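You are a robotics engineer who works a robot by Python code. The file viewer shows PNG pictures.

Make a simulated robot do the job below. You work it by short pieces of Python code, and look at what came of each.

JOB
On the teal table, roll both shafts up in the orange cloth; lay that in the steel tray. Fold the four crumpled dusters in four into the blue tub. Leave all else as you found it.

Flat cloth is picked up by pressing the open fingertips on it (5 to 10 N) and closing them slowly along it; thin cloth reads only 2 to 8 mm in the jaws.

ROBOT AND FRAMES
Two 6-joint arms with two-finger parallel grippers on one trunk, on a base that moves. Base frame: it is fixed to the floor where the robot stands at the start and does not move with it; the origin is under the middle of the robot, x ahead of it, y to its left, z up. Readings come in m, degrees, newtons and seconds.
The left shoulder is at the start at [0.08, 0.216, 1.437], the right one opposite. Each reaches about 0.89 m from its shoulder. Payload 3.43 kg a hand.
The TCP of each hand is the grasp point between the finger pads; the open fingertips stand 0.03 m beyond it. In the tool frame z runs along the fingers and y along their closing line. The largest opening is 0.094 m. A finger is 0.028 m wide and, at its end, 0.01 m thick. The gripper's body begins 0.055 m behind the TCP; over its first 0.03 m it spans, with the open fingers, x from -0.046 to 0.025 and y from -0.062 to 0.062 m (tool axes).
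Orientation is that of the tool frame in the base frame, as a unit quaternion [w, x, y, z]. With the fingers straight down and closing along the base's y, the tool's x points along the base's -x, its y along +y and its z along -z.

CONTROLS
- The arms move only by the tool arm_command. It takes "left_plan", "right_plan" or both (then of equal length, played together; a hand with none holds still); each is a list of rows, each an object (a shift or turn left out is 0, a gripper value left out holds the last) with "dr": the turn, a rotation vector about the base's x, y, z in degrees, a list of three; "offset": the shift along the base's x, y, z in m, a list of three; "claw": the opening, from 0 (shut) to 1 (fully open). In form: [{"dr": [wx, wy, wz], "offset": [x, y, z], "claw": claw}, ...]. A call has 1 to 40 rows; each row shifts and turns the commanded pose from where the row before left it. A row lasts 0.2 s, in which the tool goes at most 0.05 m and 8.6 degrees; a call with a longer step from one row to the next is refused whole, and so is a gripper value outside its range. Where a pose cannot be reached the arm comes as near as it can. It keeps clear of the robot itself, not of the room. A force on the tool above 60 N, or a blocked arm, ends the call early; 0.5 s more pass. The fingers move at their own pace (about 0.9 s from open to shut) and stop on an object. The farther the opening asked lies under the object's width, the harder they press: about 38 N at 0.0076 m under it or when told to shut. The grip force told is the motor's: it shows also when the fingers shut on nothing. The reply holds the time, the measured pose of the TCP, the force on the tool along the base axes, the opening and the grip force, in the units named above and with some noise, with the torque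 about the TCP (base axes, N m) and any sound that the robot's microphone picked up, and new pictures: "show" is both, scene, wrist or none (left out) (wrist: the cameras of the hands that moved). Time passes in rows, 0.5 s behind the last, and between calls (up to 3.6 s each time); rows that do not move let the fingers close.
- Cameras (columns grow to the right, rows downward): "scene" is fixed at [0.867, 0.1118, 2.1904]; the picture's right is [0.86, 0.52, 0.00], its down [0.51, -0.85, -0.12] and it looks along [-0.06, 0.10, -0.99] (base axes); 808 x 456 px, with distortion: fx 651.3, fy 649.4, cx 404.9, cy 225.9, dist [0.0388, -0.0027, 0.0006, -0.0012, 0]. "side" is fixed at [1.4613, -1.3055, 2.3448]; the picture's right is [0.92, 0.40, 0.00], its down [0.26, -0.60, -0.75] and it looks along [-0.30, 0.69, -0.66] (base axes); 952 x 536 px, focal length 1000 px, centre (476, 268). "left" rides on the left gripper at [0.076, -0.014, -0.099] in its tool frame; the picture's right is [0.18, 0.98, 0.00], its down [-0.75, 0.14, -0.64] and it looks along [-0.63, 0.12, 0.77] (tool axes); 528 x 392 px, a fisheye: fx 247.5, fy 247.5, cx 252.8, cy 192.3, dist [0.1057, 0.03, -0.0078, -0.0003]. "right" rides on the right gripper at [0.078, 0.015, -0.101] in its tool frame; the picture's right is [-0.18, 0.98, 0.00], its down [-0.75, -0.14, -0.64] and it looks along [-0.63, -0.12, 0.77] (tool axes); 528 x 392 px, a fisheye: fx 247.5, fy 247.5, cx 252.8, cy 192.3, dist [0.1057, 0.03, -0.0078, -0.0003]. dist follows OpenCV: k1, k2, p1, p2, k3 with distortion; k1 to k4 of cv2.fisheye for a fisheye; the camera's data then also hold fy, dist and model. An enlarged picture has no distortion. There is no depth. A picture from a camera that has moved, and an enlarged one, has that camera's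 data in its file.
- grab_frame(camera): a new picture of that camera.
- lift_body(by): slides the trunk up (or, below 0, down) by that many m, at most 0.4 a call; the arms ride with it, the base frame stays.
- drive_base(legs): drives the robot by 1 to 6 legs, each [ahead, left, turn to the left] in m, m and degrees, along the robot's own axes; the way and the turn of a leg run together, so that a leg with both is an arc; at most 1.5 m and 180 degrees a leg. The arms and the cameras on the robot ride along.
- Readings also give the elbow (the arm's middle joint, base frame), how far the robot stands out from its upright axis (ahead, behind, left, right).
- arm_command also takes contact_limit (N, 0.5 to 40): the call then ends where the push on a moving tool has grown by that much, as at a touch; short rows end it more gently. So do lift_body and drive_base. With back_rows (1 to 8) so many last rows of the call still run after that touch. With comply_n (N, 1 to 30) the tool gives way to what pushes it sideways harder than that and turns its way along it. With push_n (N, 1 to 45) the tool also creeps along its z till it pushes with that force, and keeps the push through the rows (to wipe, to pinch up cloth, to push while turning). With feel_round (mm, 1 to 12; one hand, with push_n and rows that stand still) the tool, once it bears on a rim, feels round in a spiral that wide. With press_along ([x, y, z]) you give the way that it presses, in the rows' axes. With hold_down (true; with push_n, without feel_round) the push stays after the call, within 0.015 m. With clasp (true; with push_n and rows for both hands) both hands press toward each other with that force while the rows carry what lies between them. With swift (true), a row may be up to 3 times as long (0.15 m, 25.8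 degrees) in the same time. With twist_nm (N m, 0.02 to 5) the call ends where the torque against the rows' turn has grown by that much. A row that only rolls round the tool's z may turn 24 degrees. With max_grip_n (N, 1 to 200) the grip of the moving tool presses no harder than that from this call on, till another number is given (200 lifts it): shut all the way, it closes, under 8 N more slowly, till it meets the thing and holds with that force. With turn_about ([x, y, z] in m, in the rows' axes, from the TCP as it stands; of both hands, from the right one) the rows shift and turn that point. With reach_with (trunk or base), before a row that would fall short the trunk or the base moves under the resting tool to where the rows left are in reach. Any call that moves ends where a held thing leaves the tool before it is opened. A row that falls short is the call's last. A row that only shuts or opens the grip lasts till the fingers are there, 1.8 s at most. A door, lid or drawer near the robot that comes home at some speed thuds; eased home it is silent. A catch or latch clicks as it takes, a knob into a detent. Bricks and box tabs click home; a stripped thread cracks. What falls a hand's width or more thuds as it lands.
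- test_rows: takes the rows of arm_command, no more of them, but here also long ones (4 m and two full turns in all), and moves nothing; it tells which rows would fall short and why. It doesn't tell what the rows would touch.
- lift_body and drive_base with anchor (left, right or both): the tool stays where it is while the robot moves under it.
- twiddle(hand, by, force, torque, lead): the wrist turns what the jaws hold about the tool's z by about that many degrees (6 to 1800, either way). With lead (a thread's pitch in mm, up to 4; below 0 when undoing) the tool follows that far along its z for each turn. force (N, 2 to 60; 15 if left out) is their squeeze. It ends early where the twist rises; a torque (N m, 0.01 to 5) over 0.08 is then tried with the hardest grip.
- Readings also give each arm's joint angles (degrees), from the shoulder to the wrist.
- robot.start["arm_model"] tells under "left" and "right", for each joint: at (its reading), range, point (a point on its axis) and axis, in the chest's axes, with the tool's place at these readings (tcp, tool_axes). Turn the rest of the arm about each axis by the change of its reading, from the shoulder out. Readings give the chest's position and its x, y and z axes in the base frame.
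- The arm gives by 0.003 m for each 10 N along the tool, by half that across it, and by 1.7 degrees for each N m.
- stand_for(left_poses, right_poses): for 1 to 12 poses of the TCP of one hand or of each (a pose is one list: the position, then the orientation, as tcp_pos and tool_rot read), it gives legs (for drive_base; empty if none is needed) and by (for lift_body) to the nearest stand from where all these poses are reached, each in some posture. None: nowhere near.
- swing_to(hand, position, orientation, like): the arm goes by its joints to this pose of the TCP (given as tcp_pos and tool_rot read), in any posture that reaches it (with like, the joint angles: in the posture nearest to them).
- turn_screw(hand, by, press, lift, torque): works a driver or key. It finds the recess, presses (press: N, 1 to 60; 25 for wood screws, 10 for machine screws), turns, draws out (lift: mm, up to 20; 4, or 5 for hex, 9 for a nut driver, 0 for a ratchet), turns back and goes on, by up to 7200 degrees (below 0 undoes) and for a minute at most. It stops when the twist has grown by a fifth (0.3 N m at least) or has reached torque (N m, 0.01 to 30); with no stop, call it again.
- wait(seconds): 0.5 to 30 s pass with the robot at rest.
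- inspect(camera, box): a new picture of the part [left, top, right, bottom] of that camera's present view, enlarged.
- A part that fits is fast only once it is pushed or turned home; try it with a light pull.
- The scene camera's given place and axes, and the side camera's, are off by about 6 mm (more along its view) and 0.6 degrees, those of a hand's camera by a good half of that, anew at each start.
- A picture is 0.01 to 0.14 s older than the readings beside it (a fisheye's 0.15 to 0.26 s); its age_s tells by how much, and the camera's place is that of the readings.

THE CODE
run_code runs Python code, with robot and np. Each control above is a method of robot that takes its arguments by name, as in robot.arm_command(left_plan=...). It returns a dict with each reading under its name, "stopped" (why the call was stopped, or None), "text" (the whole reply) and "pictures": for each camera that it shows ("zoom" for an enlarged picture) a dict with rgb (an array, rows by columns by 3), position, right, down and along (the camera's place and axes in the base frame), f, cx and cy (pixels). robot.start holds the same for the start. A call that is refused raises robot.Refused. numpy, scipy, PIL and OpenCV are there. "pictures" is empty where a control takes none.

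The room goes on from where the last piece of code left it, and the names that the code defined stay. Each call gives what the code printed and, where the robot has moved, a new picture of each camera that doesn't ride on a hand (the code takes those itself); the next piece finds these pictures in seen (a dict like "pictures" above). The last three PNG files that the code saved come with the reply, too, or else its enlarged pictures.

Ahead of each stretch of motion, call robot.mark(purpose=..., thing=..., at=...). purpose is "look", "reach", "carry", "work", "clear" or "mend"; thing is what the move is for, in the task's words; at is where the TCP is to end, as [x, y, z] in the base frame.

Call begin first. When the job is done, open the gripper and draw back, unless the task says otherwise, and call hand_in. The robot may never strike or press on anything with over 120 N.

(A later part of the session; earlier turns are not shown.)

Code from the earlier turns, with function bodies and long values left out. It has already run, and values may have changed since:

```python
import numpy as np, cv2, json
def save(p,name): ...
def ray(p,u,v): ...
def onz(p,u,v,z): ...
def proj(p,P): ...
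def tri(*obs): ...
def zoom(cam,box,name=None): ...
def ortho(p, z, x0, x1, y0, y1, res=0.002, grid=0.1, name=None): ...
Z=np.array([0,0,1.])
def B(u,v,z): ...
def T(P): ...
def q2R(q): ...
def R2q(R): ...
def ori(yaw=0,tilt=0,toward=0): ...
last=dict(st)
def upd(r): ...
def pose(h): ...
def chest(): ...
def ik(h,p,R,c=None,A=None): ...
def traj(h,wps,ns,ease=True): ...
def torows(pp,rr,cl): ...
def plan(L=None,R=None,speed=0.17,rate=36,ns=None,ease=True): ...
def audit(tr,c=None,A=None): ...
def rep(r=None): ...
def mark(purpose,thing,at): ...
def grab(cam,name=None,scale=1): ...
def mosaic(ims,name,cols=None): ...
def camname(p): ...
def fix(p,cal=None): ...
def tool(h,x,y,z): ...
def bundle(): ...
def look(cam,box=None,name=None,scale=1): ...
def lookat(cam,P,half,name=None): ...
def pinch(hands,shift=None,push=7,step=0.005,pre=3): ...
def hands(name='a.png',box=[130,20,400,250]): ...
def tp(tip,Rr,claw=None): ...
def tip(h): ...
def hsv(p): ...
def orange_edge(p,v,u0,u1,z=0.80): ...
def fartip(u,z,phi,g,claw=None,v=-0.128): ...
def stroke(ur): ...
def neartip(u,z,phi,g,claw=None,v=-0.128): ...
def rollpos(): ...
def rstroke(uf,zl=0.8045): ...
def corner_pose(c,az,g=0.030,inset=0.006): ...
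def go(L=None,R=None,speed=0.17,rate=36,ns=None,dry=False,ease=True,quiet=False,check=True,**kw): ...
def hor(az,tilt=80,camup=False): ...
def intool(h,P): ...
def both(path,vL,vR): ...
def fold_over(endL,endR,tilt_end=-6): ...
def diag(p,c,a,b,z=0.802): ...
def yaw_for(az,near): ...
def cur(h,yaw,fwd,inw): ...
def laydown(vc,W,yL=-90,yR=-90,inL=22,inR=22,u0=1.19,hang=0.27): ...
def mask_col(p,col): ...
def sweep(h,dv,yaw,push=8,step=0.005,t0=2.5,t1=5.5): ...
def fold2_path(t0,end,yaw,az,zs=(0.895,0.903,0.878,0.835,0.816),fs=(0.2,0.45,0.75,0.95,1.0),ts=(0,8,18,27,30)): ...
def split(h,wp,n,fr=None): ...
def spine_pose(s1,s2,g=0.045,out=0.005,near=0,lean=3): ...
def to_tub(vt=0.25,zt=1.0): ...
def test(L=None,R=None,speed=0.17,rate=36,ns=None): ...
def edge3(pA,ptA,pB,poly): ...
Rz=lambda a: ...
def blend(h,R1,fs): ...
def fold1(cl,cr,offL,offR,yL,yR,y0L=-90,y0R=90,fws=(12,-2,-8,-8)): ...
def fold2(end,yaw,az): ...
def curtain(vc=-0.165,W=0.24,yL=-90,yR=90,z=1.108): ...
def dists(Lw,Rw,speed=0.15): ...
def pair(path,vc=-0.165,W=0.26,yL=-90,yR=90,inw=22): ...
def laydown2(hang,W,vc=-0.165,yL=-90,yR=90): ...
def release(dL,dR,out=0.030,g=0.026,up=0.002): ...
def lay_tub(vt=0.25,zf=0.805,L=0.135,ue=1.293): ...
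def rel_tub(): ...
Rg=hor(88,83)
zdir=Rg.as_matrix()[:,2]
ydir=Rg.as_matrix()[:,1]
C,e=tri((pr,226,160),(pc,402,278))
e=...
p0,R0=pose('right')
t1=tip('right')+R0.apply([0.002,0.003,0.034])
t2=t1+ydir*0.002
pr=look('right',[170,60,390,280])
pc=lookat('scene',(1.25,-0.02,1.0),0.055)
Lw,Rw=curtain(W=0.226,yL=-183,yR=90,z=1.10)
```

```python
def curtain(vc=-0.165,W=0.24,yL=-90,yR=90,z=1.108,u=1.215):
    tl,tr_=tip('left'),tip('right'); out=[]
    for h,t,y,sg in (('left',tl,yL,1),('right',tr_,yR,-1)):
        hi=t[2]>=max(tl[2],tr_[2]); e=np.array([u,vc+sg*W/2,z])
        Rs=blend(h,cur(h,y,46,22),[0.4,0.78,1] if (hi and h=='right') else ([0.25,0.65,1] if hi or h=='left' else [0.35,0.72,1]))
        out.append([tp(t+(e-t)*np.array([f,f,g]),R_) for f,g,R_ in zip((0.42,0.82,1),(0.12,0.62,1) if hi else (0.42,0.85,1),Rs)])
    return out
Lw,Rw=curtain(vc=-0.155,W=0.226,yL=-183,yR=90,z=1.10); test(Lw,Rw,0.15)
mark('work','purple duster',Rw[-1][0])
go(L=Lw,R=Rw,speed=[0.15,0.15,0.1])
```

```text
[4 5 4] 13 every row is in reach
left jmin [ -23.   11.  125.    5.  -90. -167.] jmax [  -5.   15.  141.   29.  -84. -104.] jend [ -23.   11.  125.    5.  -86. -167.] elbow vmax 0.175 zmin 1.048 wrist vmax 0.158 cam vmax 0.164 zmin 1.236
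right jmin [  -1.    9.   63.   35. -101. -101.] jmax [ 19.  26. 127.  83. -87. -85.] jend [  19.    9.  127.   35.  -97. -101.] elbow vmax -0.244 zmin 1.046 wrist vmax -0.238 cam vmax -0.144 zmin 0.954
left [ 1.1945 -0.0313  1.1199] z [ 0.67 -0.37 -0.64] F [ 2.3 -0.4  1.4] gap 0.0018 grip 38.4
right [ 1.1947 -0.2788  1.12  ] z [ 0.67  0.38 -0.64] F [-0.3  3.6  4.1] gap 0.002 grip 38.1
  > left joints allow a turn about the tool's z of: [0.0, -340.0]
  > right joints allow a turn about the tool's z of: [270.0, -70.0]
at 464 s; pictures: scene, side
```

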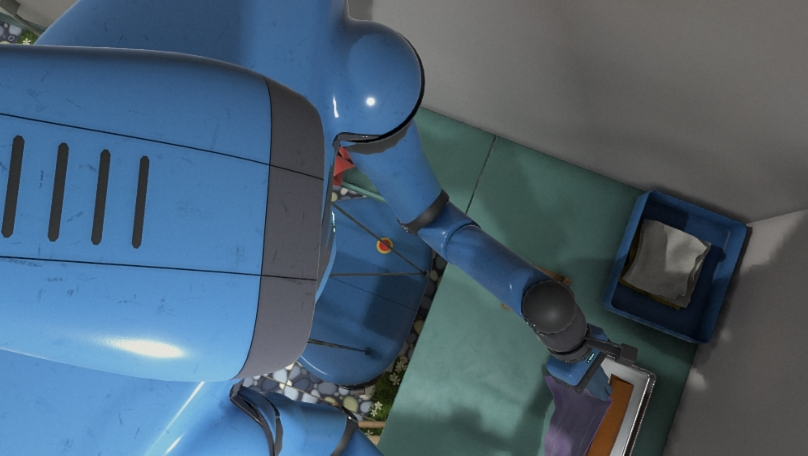

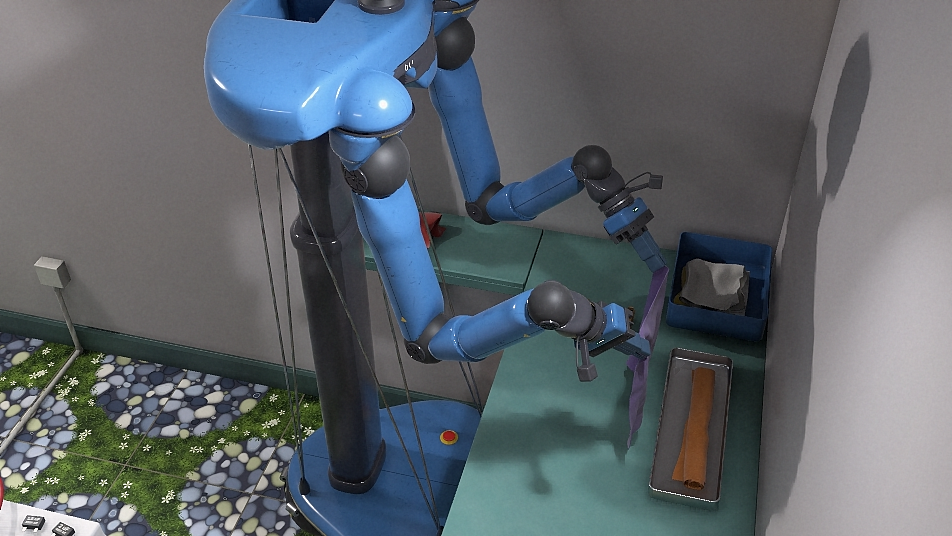

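```python
pl,pr=hands('b.png',[60,0,470,330])
ps=lookat('side',(1.21,-0.155,0.98),0.19,'a.png')
pc=lookat('scene',(1.2,-0.07,0.98),0.11,'c.png')
```

```text
b.png tile 528 528
at 465 s; pictures: b.png, a.png, c.png
```

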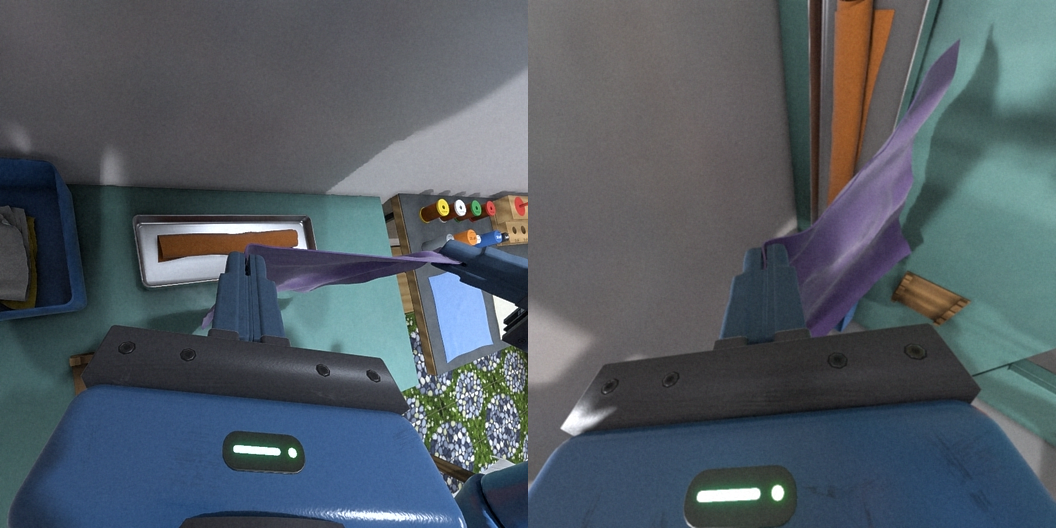

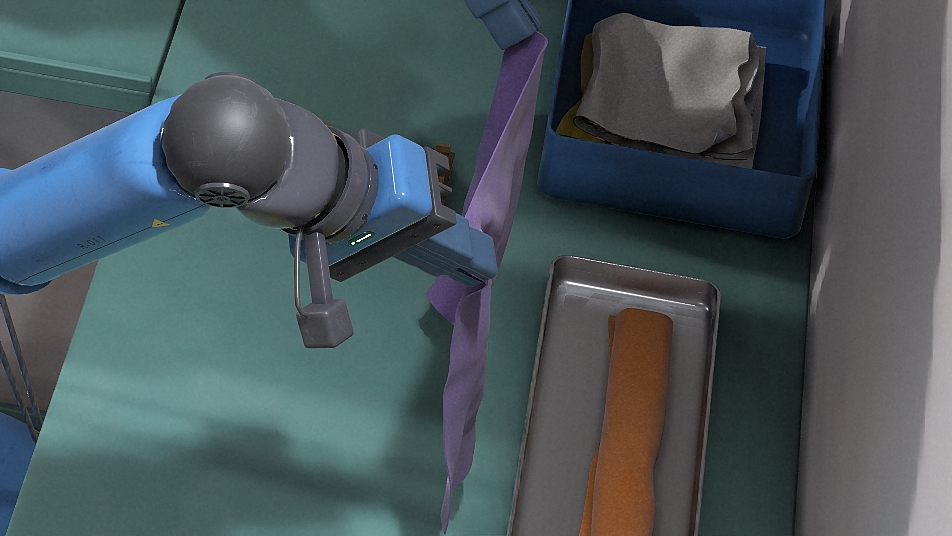

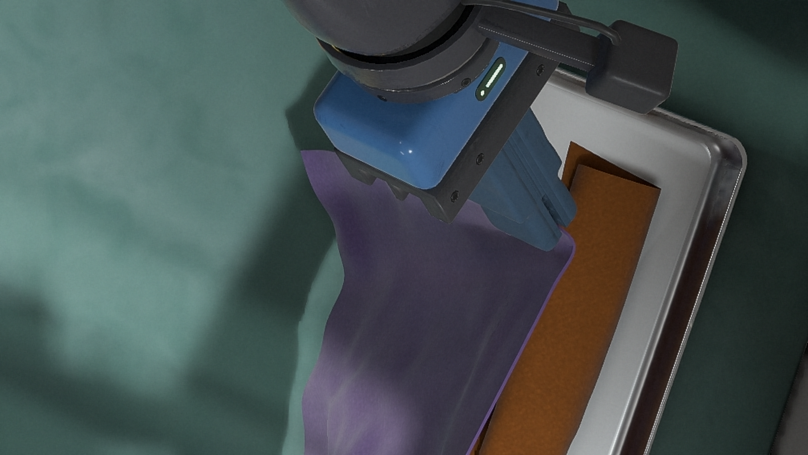

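```python
print(tri((pc,301,152),(ps,427,295),(pr,910-528,255)), tri((pc,301,152),(ps,427,295)))
print(tri((ps,445,534),(pr,959-528,40)))
```

```text
(array([ 1.1733, -0.0579,  0.8493]), np.float64(0.0029748811743957435)) (array([ 1.1739, -0.0579,  0.8451]), np.float64(0.00028962677799276))
(array([ 1.2185, -0.2945,  0.8599]), np.float64(0.0006803318629918429))
at 465 s; pictures: none, as the robot has not moved
```

```python
Lw,Rw=pair([(1.208,1.062,45),(1.14,1.040,41),(1.08,0.99,33),(1.025,0.915,22)],vc=-0.155,W=0.226,yL=-186,yR=90)
Lw[0]=tp((1.208,-0.042,1.062),cur('left',-184,45,22))
test(Lw,Rw,0.14)
mark('work','purple duster',Rw[-1][0])
go(L=Lw,R=Rw,speed=[0.1,0.15,0.15,0.15])
pl,pr=hands('b.png',[60,0,460,330])
ps=lookat('side',(1.12,-0.165,0.84),0.16,'a.png')
pc=lookat('scene',(1.12,-0.1,0.82),0.14,'c.png')
```

```text
[2 3 3 4] 12 every row is in reach
left jmin [ -34.  -15.  123.    3.  -86. -168.] jmax [ -23.   11.  132.    7.  -81. -156.] jend [ -34.  -15.  126.    7.  -81. -156.] elbow vmax 0.217 zmin 1.033 wrist vmax 0.046 cam vmax 0.015 zmin 1.053
right jmin [  19.  -18.  125.   30. -100. -114.] jmax [  28.   10.  134.   36.  -92. -101.] jend [  28.  -18.  128.   30. -100. -114.] elbow vmax -0.212 zmin 1.033 wrist vmax -0.356 cam vmax -0.389 zmin 0.995
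left [ 1.0152 -0.0296  0.9403] z [ 0.35 -0.38 -0.86] F [ 1.3 -0.5  1.9] gap 0.0018 grip 37.8
right [ 1.0153 -0.2788  0.9399] z [ 0.35  0.37 -0.86] F [-2.4 -0.5  3. ] gap 0.002 grip 38.1
  > left joints allow a turn about the tool's z of: [10.0, -320.0]
  > right joints allow a turn about the tool's z of: [280.0, -50.0]
b.png tile 528 528
at 468 s; pictures: scene, side, b.png, a.png, c.png
```

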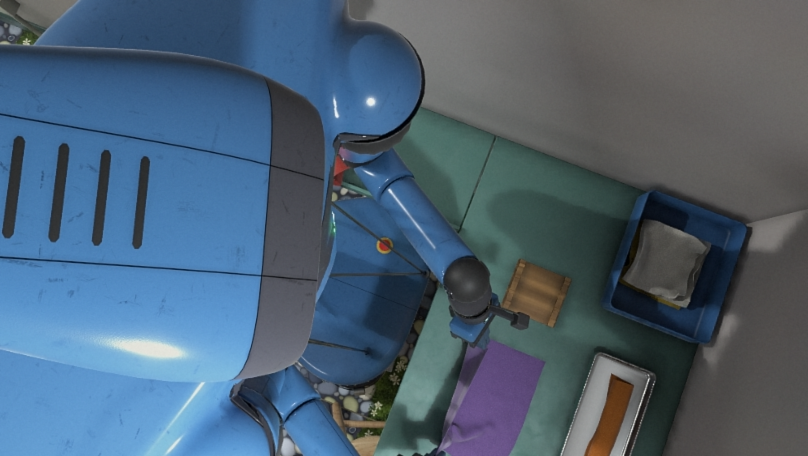

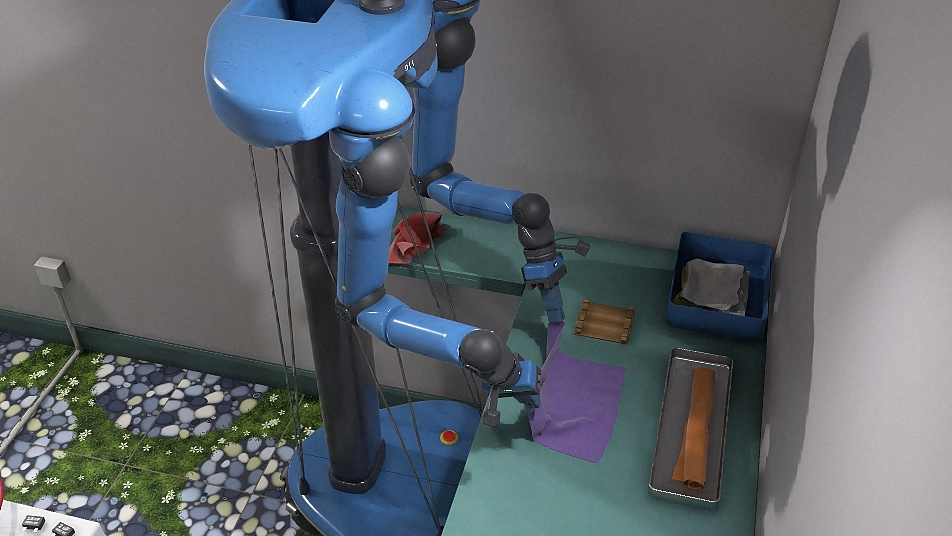

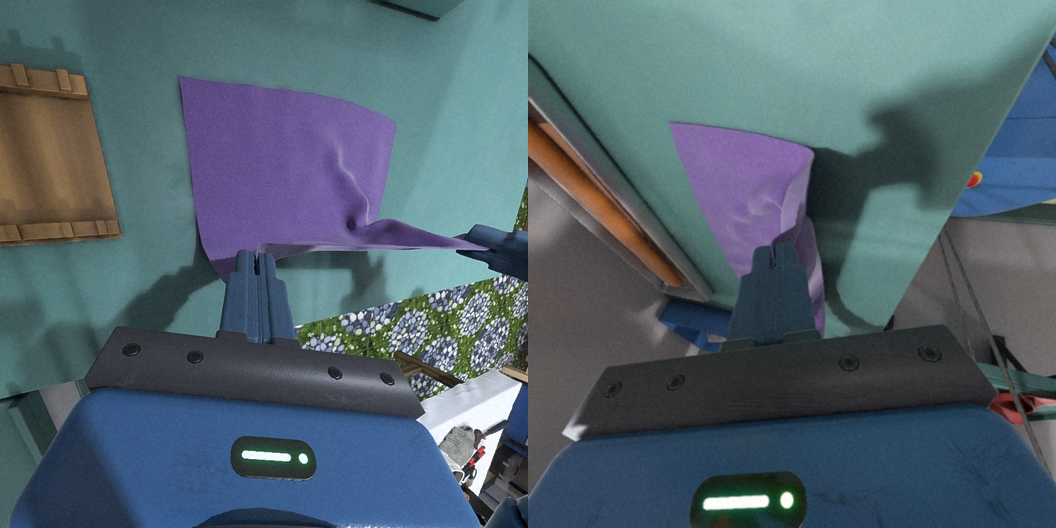

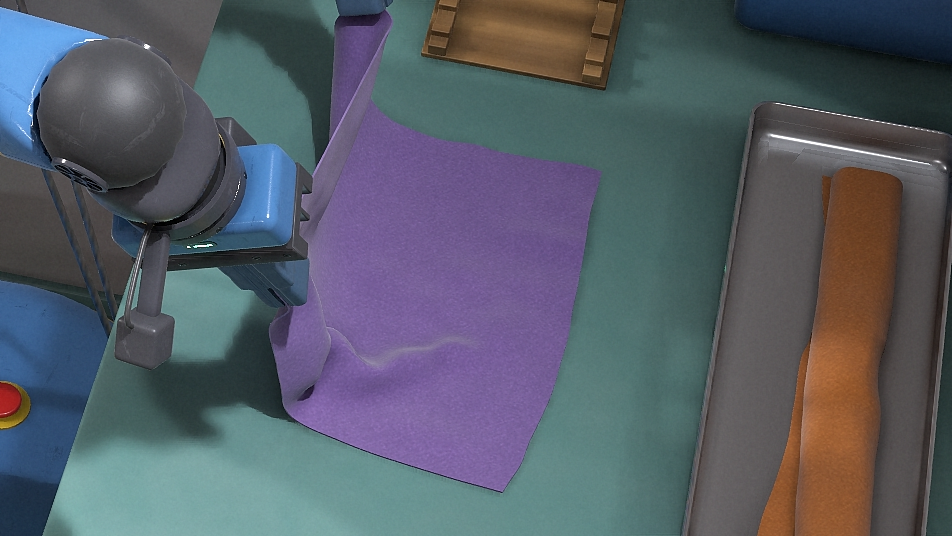

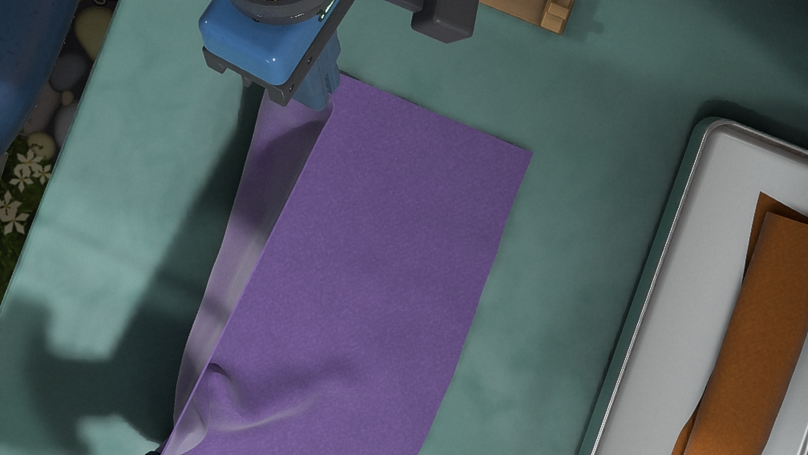

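```python
cl,e1=tri((ps,601,171),(pc,532,152),(pl,179,76)); cr,e2=tri((ps,503,491),(pl,396,123),(pr,141,123)); print(cl,e1,cr,e2,np.linalg.norm(cl-cr))
Lw,Rw=fold1(cl,cr,(0.011,0.011),(0.026,0.018),-194,64,y0L=-186,y0R=90,fws=(10,-2,-6,-6)); test(Lw,Rw,0.12); print(Lw[-1][0],Rw[-1][0]); dists(Lw,Rw,0.12)
```

```text
[ 1.1779 -0.0308  0.8011] 0.0008269176031923238 [ 1.1598 -0.2917  0.8009] 0.001651962810682502 0.26154923937188745
[3 4 3 1] 11 every row is in reach
left jmin [ -33.  -15.   64.    5. -102. -169.] jmax [ -25.   25.  126.   12.  -81. -157.] jend [ -25.   25.   64.    5.  -93. -169.] elbow vmax 0.216 zmin 1.033 wrist vmax 0.047 cam vmax 0.013 zmin 0.928
right jmin [   5.  -18.   84.    3. -112. -114.] jmax [  28.   11.  128.   30. -100.  -69.] jend [   5.   11.   84.    3. -102.  -69.] elbow vmax -0.212 zmin 1.033 wrist vmax -0.284 cam vmax -0.342 zmin 0.940
[ 1.1693 -0.0395  0.8378] [ 1.1382 -0.2735  0.8378]
[0.227, 0.227, 0.228, 0.228, 0.229, 0.23, 0.23, 0.231, 0.231, 0.232, 0.233, 0.233]
at 468 s; pictures: scene, side
```

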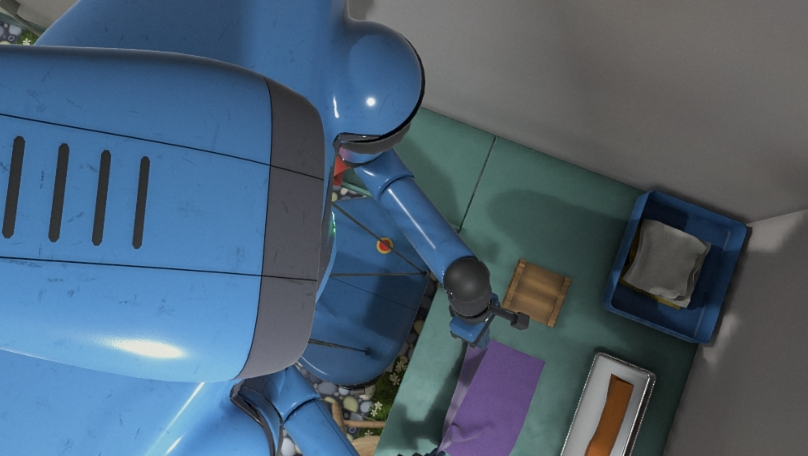

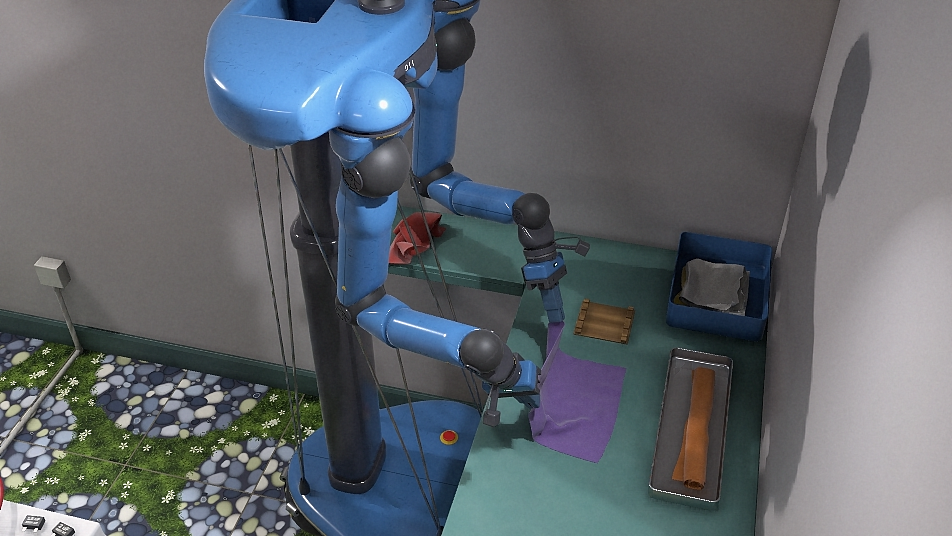

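```python
def fold1(cl,cr,offL,offR,yL,yR,y0L=-90,y0R=90,fws=(12,-2,-8,-8),k_=1.0,zend=0.809):
    e=(cl-cr); e[2]=0; e/=np.linalg.norm(e); n=np.array([e[1],-e[0],0])
    out=[]
    for h,c,off,y0,y1,sg in (('left',cl,offL,y0L,yL,-1),('right',cr,offR,y0R,yR,1)):
        end=c-n*off[0]+sg*e*off[1]; t0=tip(h); w=[]
        for (f,z,iw,k),fw in zip(((0.32,0.8+0.115*k_,18,0.15),(0.70,0.8+0.072*k_,11,0.55),(0.94,0.828,5,0.9),(1.0,zend,3,1.0)),fws):
            q=t0+(end-t0)*f; q[2]=z; w.append(tp(q,cur(h,y0+(y1-y0)*k,fw,iw)))
        out.append(w)
    return out
Lw,Rw=fold1(cl,cr,(0.011,0.013),(0.026,0.019),-194,64,y0L=-186,y0R=90,fws=(10,-2,-6,-6),k_=0.9)
mark('work','purple duster',Rw[-1][0])
go(L=Lw,R=Rw,speed=0.12)
pl,pr=hands('b.png',[100,20,430,300])
pc=lookat('scene',(1.12,-0.12,0.82),0.14,'c.png')
```

```text
left [ 1.1681 -0.0414  0.8403] z [-0.1  -0.05 -0.99] F [-0.6 -1.   0.9] gap 0.0018 grip 38.1
right [ 1.1376 -0.2733  0.8391] z [-0.1   0.06 -0.99] F [1.2 2.2 0.6] gap 0.002 grip 38.0
  > left joints allow a turn about the tool's z of: [0.0, -340.0]
  > right joints allow a turn about the tool's z of: [240.0, -100.0]
b.png tile 528 528
at 471 s; pictures: scene, side, b.png, c.png
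```

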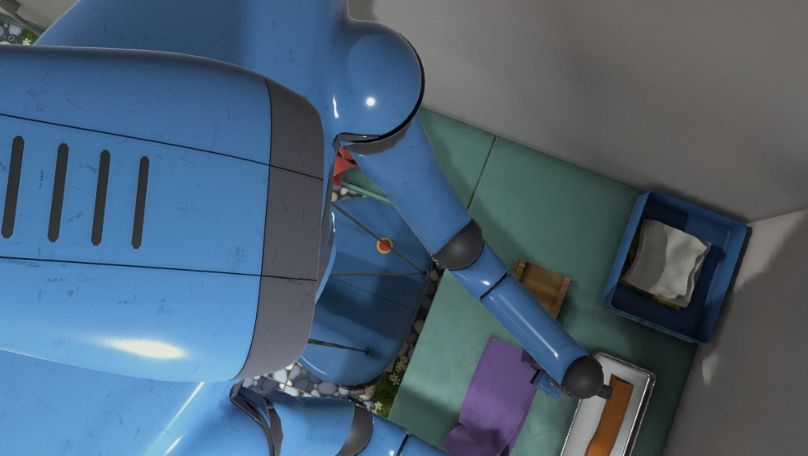

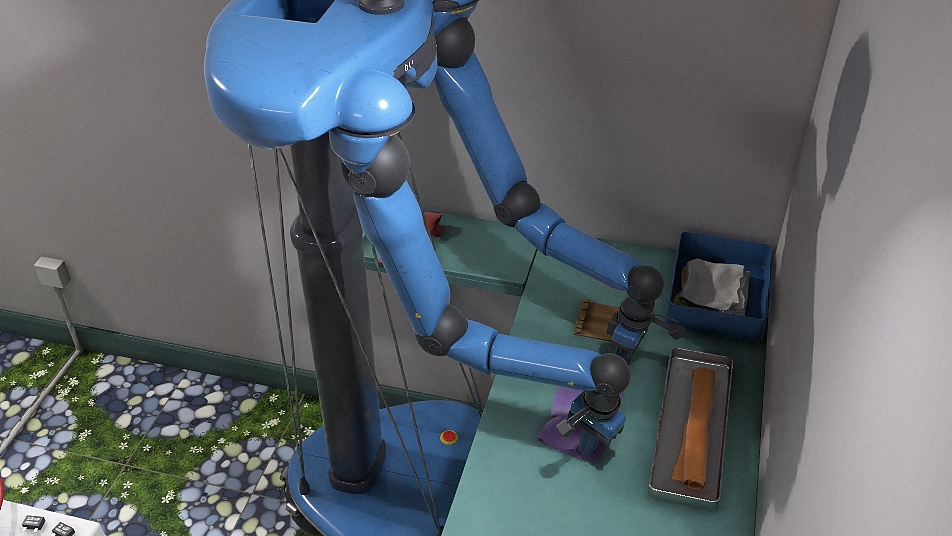

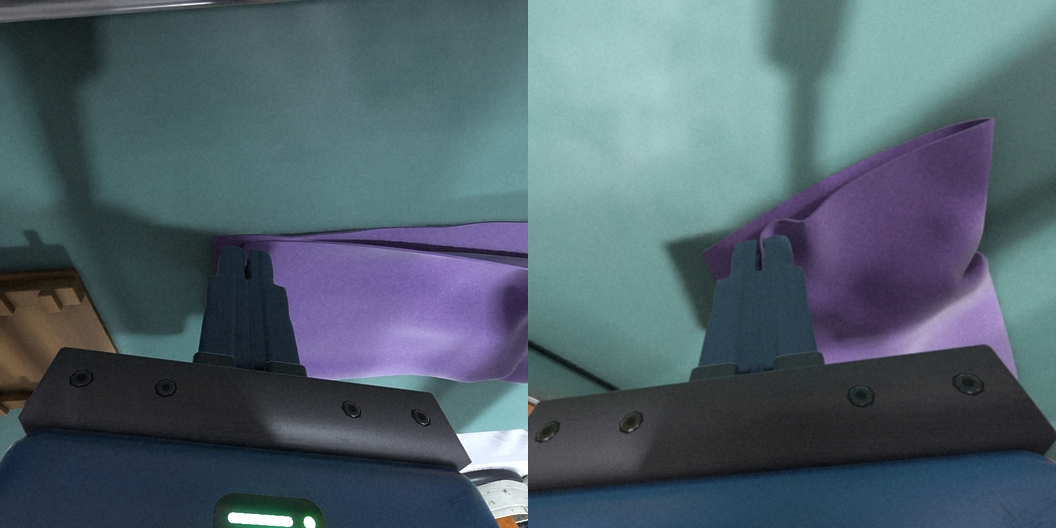

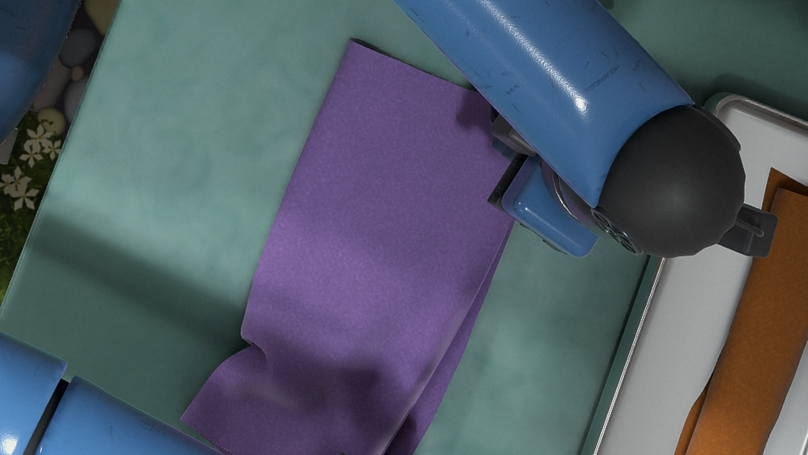

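```python
tr0=tip('right')
go(R=[tp(tr0+np.array([0.013,-0.008,0.002]),pose('right')[1])],ns=[3])
pl,pr=hands('b.png',[100,20,430,300])
pc=lookat('scene',(1.12,-0.14,0.82),0.14,'c.png')
```

```text
left [ 1.1686 -0.042   0.8401] z [-0.1  -0.05 -0.99] F [-0.9 -2.6  1.8] gap 0.0018 grip 38.3
right [ 1.1507 -0.281   0.8408] z [-0.11  0.05 -0.99] F [-1.5  5.2  0.9] gap 0.002 grip 37.9
  > right joints allow a turn about the tool's z of: [240.0, -100.0]
b.png tile 528 528
at 472 s; pictures: scene, side, b.png, c.png
```

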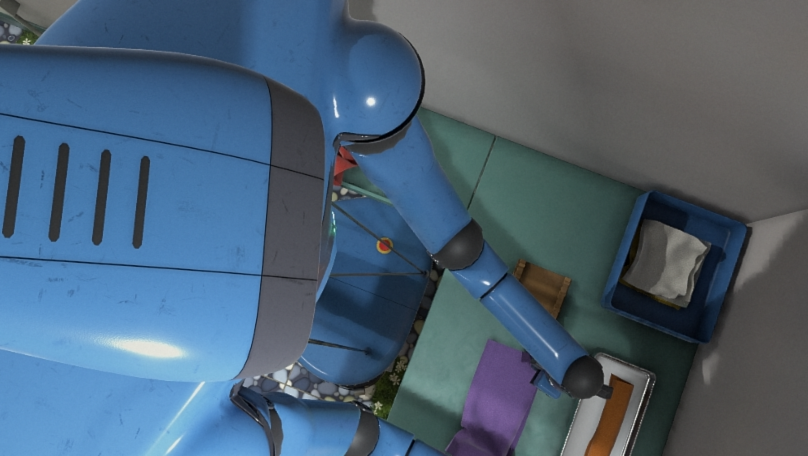

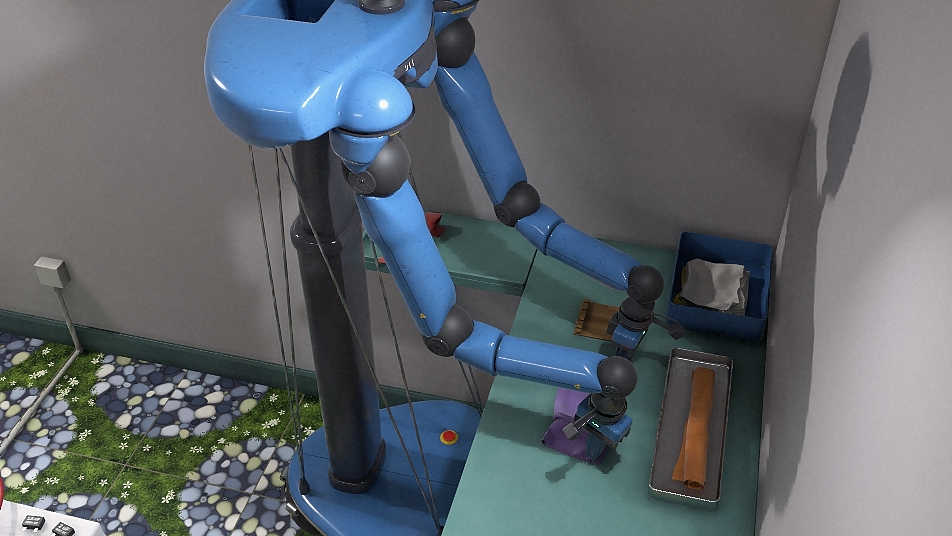

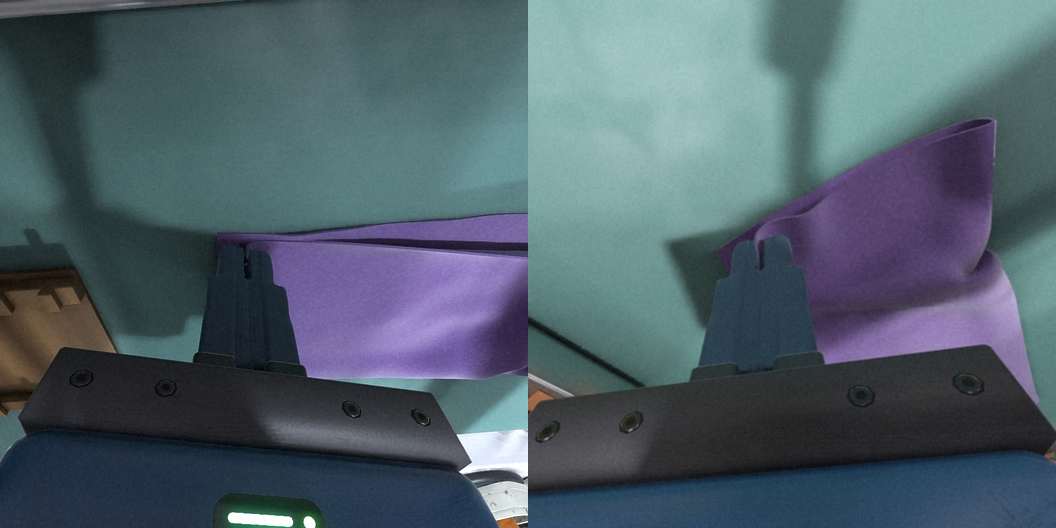

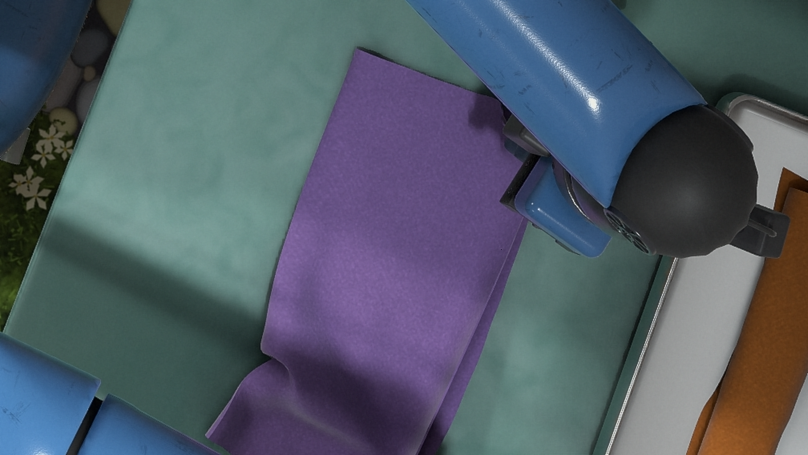

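```python
Lw,Rw=release((0.8,1.0),(1,-0.6),out=0.02,up=0.002)
Lw+=[tp((1.17,0.02,0.87),ori(-170)),tp((1.09,0.17,0.885),ori(-112),0.045)]
Rw+=[tp((1.155,-0.305,0.855),ori(42)),tp((1.105,-0.305,0.875),ori(-3,2.5,87),0.05)]
test(Lw,Rw,0.12,ns=[3,1,2,4,8])
mark('clear','purple duster',Rw[-1][0])
go(L=Lw,R=Rw,ns=[3,1,2,4,8])
pr=look('right',[130,20,430,280],'b.png')
ps=lookat('side',(1.12,-0.17,0.81),0.13,'a.png')
pc=lookat('scene',(1.11,-0.13,0.81),0.14,'c.png')
```

```text
[3 1 2 4 8] 18 every row is in reach
left jmin [ -25.    2.   64.   -0. -112. -170.] jmax [  -2.   26.  110.    5.  -93. -110.] jend [  -2.    2.  110.   -0. -112. -110.] elbow vmax 0.182 zmin 1.036 wrist vmax 0.170 cam vmax 0.246 zmin 0.931
right jmin [   6.    4.   79.    0. -110.  -71.] jmax [  11.   16.  105.    3. -101.   -7.] jend [  11.    4.  105.    3. -110.   -7.] elbow vmax -0.258 zmin 1.038 wrist vmax -0.291 cam vmax -0.292 zmin 0.943
left [1.0904 0.1708 0.9139] z [ 0. -0. -1.] F [ 0.  -2.5  0.9] gap 0.0447 grip 0.1
right [ 1.1052 -0.3065  0.905 ] z [ 0.01  0.04 -1.  ] F [ 0.5 -0.3  1. ] gap 0.0499 grip 0.1
  > left joints allow a turn about the tool's z of: [60.0, -280.0]
  > right joints allow a turn about the tool's z of: [170.0, -160.0]
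at 476 s; pictures: scene, side, b.png, a.png, c.png
```

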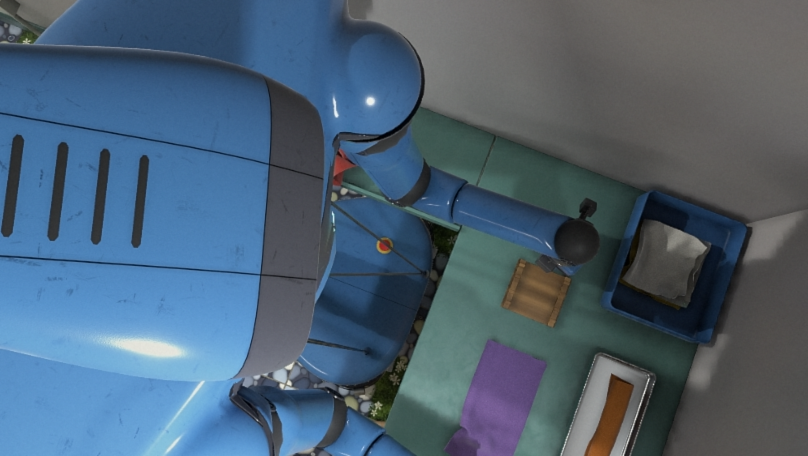

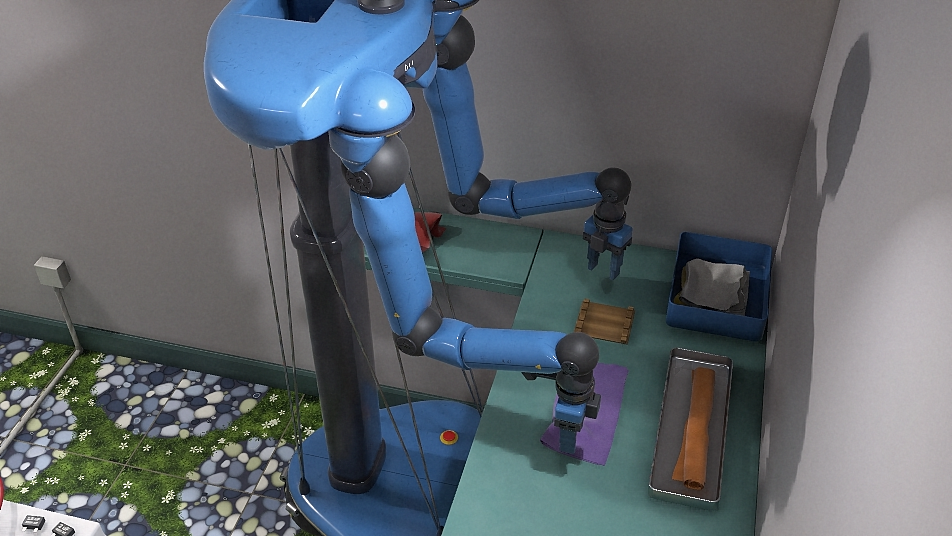

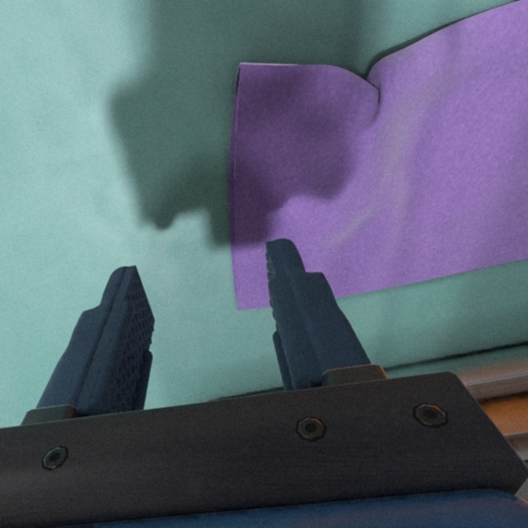

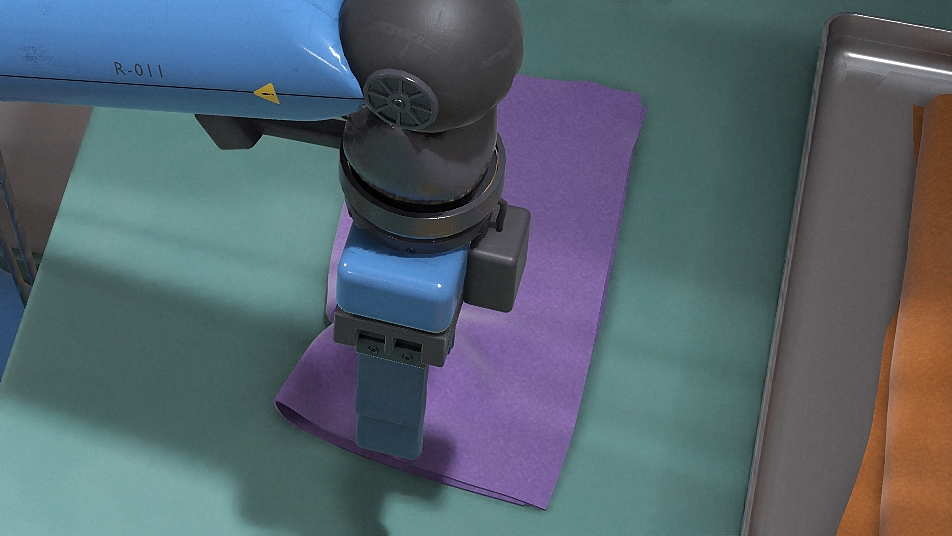

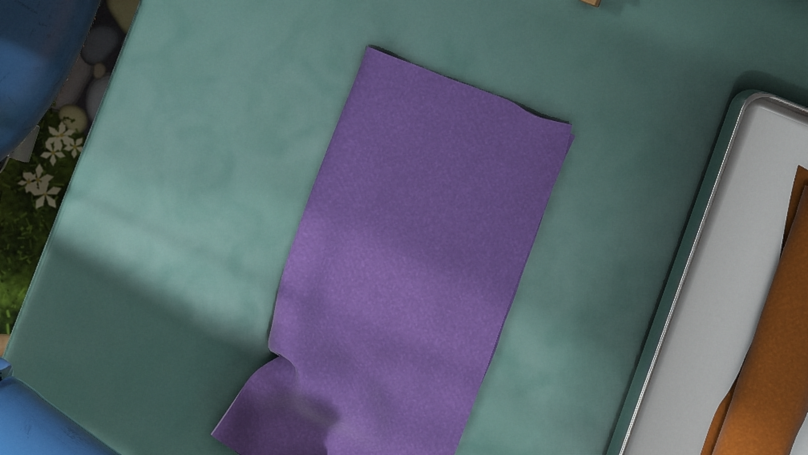

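```python
nl=onz(pc,368,46,0.806); fl=onz(pc,573,124,0.802); nr,e=tri((ps,274,402),(pr,239,63)); fr,e2=tri((ps,547,511),(pr,237,310))
em=onz(pr,229,190,0.801); print(nl,fl,nr,e,fr,e2,em)
ed=fr-nr; ed[2]=0; ed/=np.linalg.norm(ed); dvs=np.array([-ed[1],ed[0],0]); azs=np.degrees(np.arctan2(dvs[1],dvs[0])); yaws=yaw_for(azs,0)
mid=nr+(fr-nr)*0.5; edge=mid-dvs*max(0,(mid-em)@dvs); print(azs,yaws,mid,edge)
g=0.05; c=edge+dvs*(g/2-0.004); Rg=ori(yaws,2.5,azs)
w=[tp((c[0],c[1],0.835),Rg,g),tp((c[0],c[1],0.808),Rg)]
mark('reach','purple duster',w[-1][0])
go(R=w,speed=[0.12,0.08],quiet=True)
pr0=look('right',[130,60,400,260])
sweep('right',dvs,yaws)
pr=look('right',[170,80,370,280]); mosaic([pr0,pr],'b.png')
ps=lookat('side',(1.10,-0.25,0.81),0.06,'a.png')
```

```text
[ 1.0494 -0.0304  0.806 ] [ 1.1798 -0.0285  0.802 ] [ 1.0417 -0.2721  0.8083] 0.00032676048486555417 [ 1.1737 -0.2966  0.8003] 0.0006441564303071625 [ 1.0937 -0.2866  0.801 ]
79.48393235418273 -10.516067645817273 [ 1.1077 -0.2844  0.8043] [ 1.1068 -0.2891  0.8043]
left [1.0903 0.1701 0.9141] z [ 0. -0. -1.] F [-0.2 -2.4  0.9] gap 0.0447 grip 0.2
right [ 1.1141 -0.2515  0.8312] z [ 0.02  0.09 -1.  ] F [-2.3 -4.6  7.7] gap 0.0119 grip 37.2
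  > right joints allow a turn about the tool's z of: [160.0, -180.0]
b.png tile 528 528
at 482 s; pictures: scene, side, b.png, a.png
```

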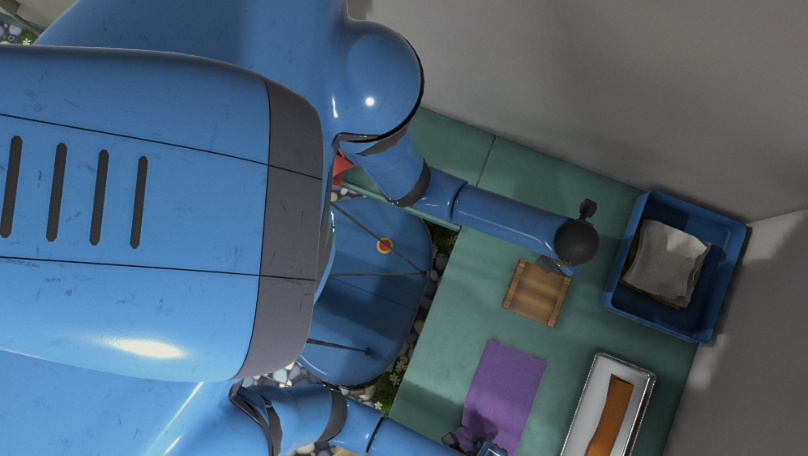

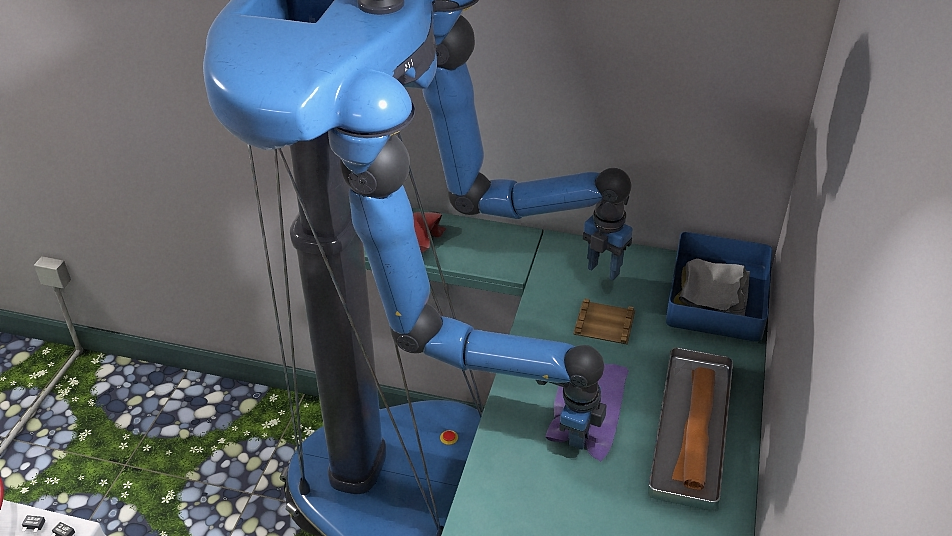

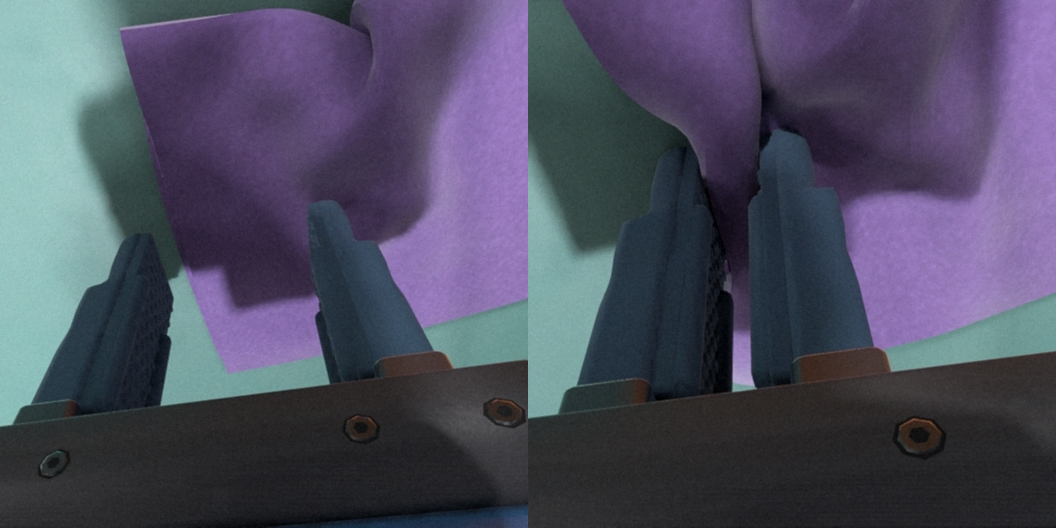

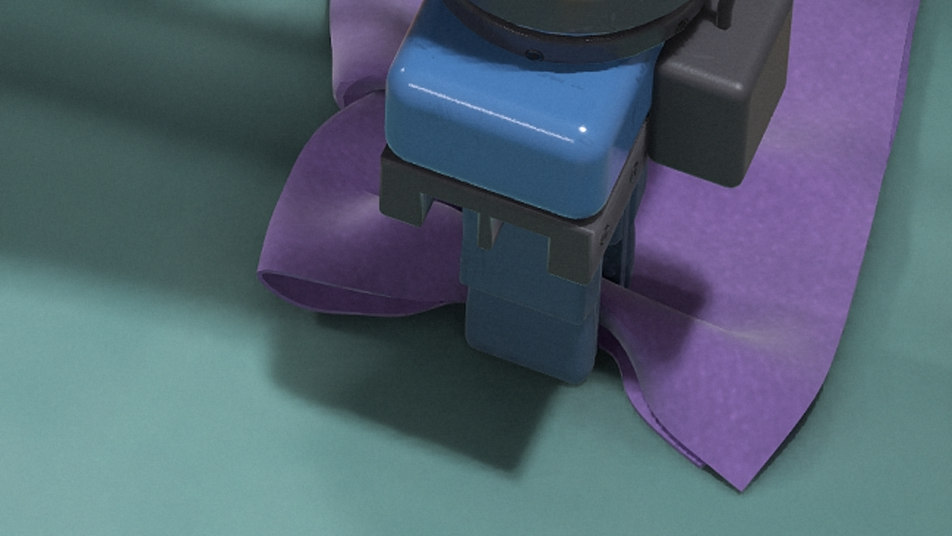

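```python
def unjam(h,dv,yaw,lean=-18,g2=0.020):
    az_=np.degrees(np.arctan2(dv[1],dv[0])); g=last[h+'_finger_gap']; R0=pose(h)[1]
    yv=R0.as_matrix()[:,1]; yv=yv*np.sign(yv@dv); I=tip(h)+yv*g/2
    def at(lean,gap,claw,dz=0):
        Rr=ori(yaw,lean,az_); y=Rr.as_matrix()[:,1]; y=y*np.sign(y@dv)
        return tp(I+Z*(dz+0.01*max(0,-np.sin(np.radians(lean))))-y*gap/2,Rr,claw)
    return [at(4,g2,g2),at(lean,g2,None),at(lean,0.011,0.011),at(lean,0.003,0.0),at(lean,0.003,None)]
w=unjam('right',dvs,yaws); test(None,w,ns=[2,4,2,1,3])
mark('mend','purple duster',w[-1][0])
go(R=w,ns=[2,4,2,1,3])
pr=look('right',[170,80,370,280],'b.png')
ps=lookat('side',(1.10,-0.25,0.81),0.06,'a.png')
```

```text
[2 4 2 1 3] 12 every row is in reach
right jmin [ -10.    3.   87.  -17. -101.    8.] jmax [  4.   7.  93.   5. -96.  19.] jend [ -10.    7.   87.  -17. -100.   19.] elbow vmax -0.232 zmin 1.037 wrist vmax -0.173 cam vmax -0.176 zmin 0.925
left [1.0901 0.1703 0.9141] z [ 0. -0. -1.] F [-0.5 -1.5  1.3] gap 0.0447 grip 0.2
right [ 1.1177 -0.2344  0.834 ] z [-0.06 -0.3  -0.95] F [-1.1 -2.2  7.1] gap 0.0033 grip 15.2
  > right joints allow a turn about the tool's z of: [150.0, -190.0]
at 484 s; pictures: scene, side, b.png, a.png
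```

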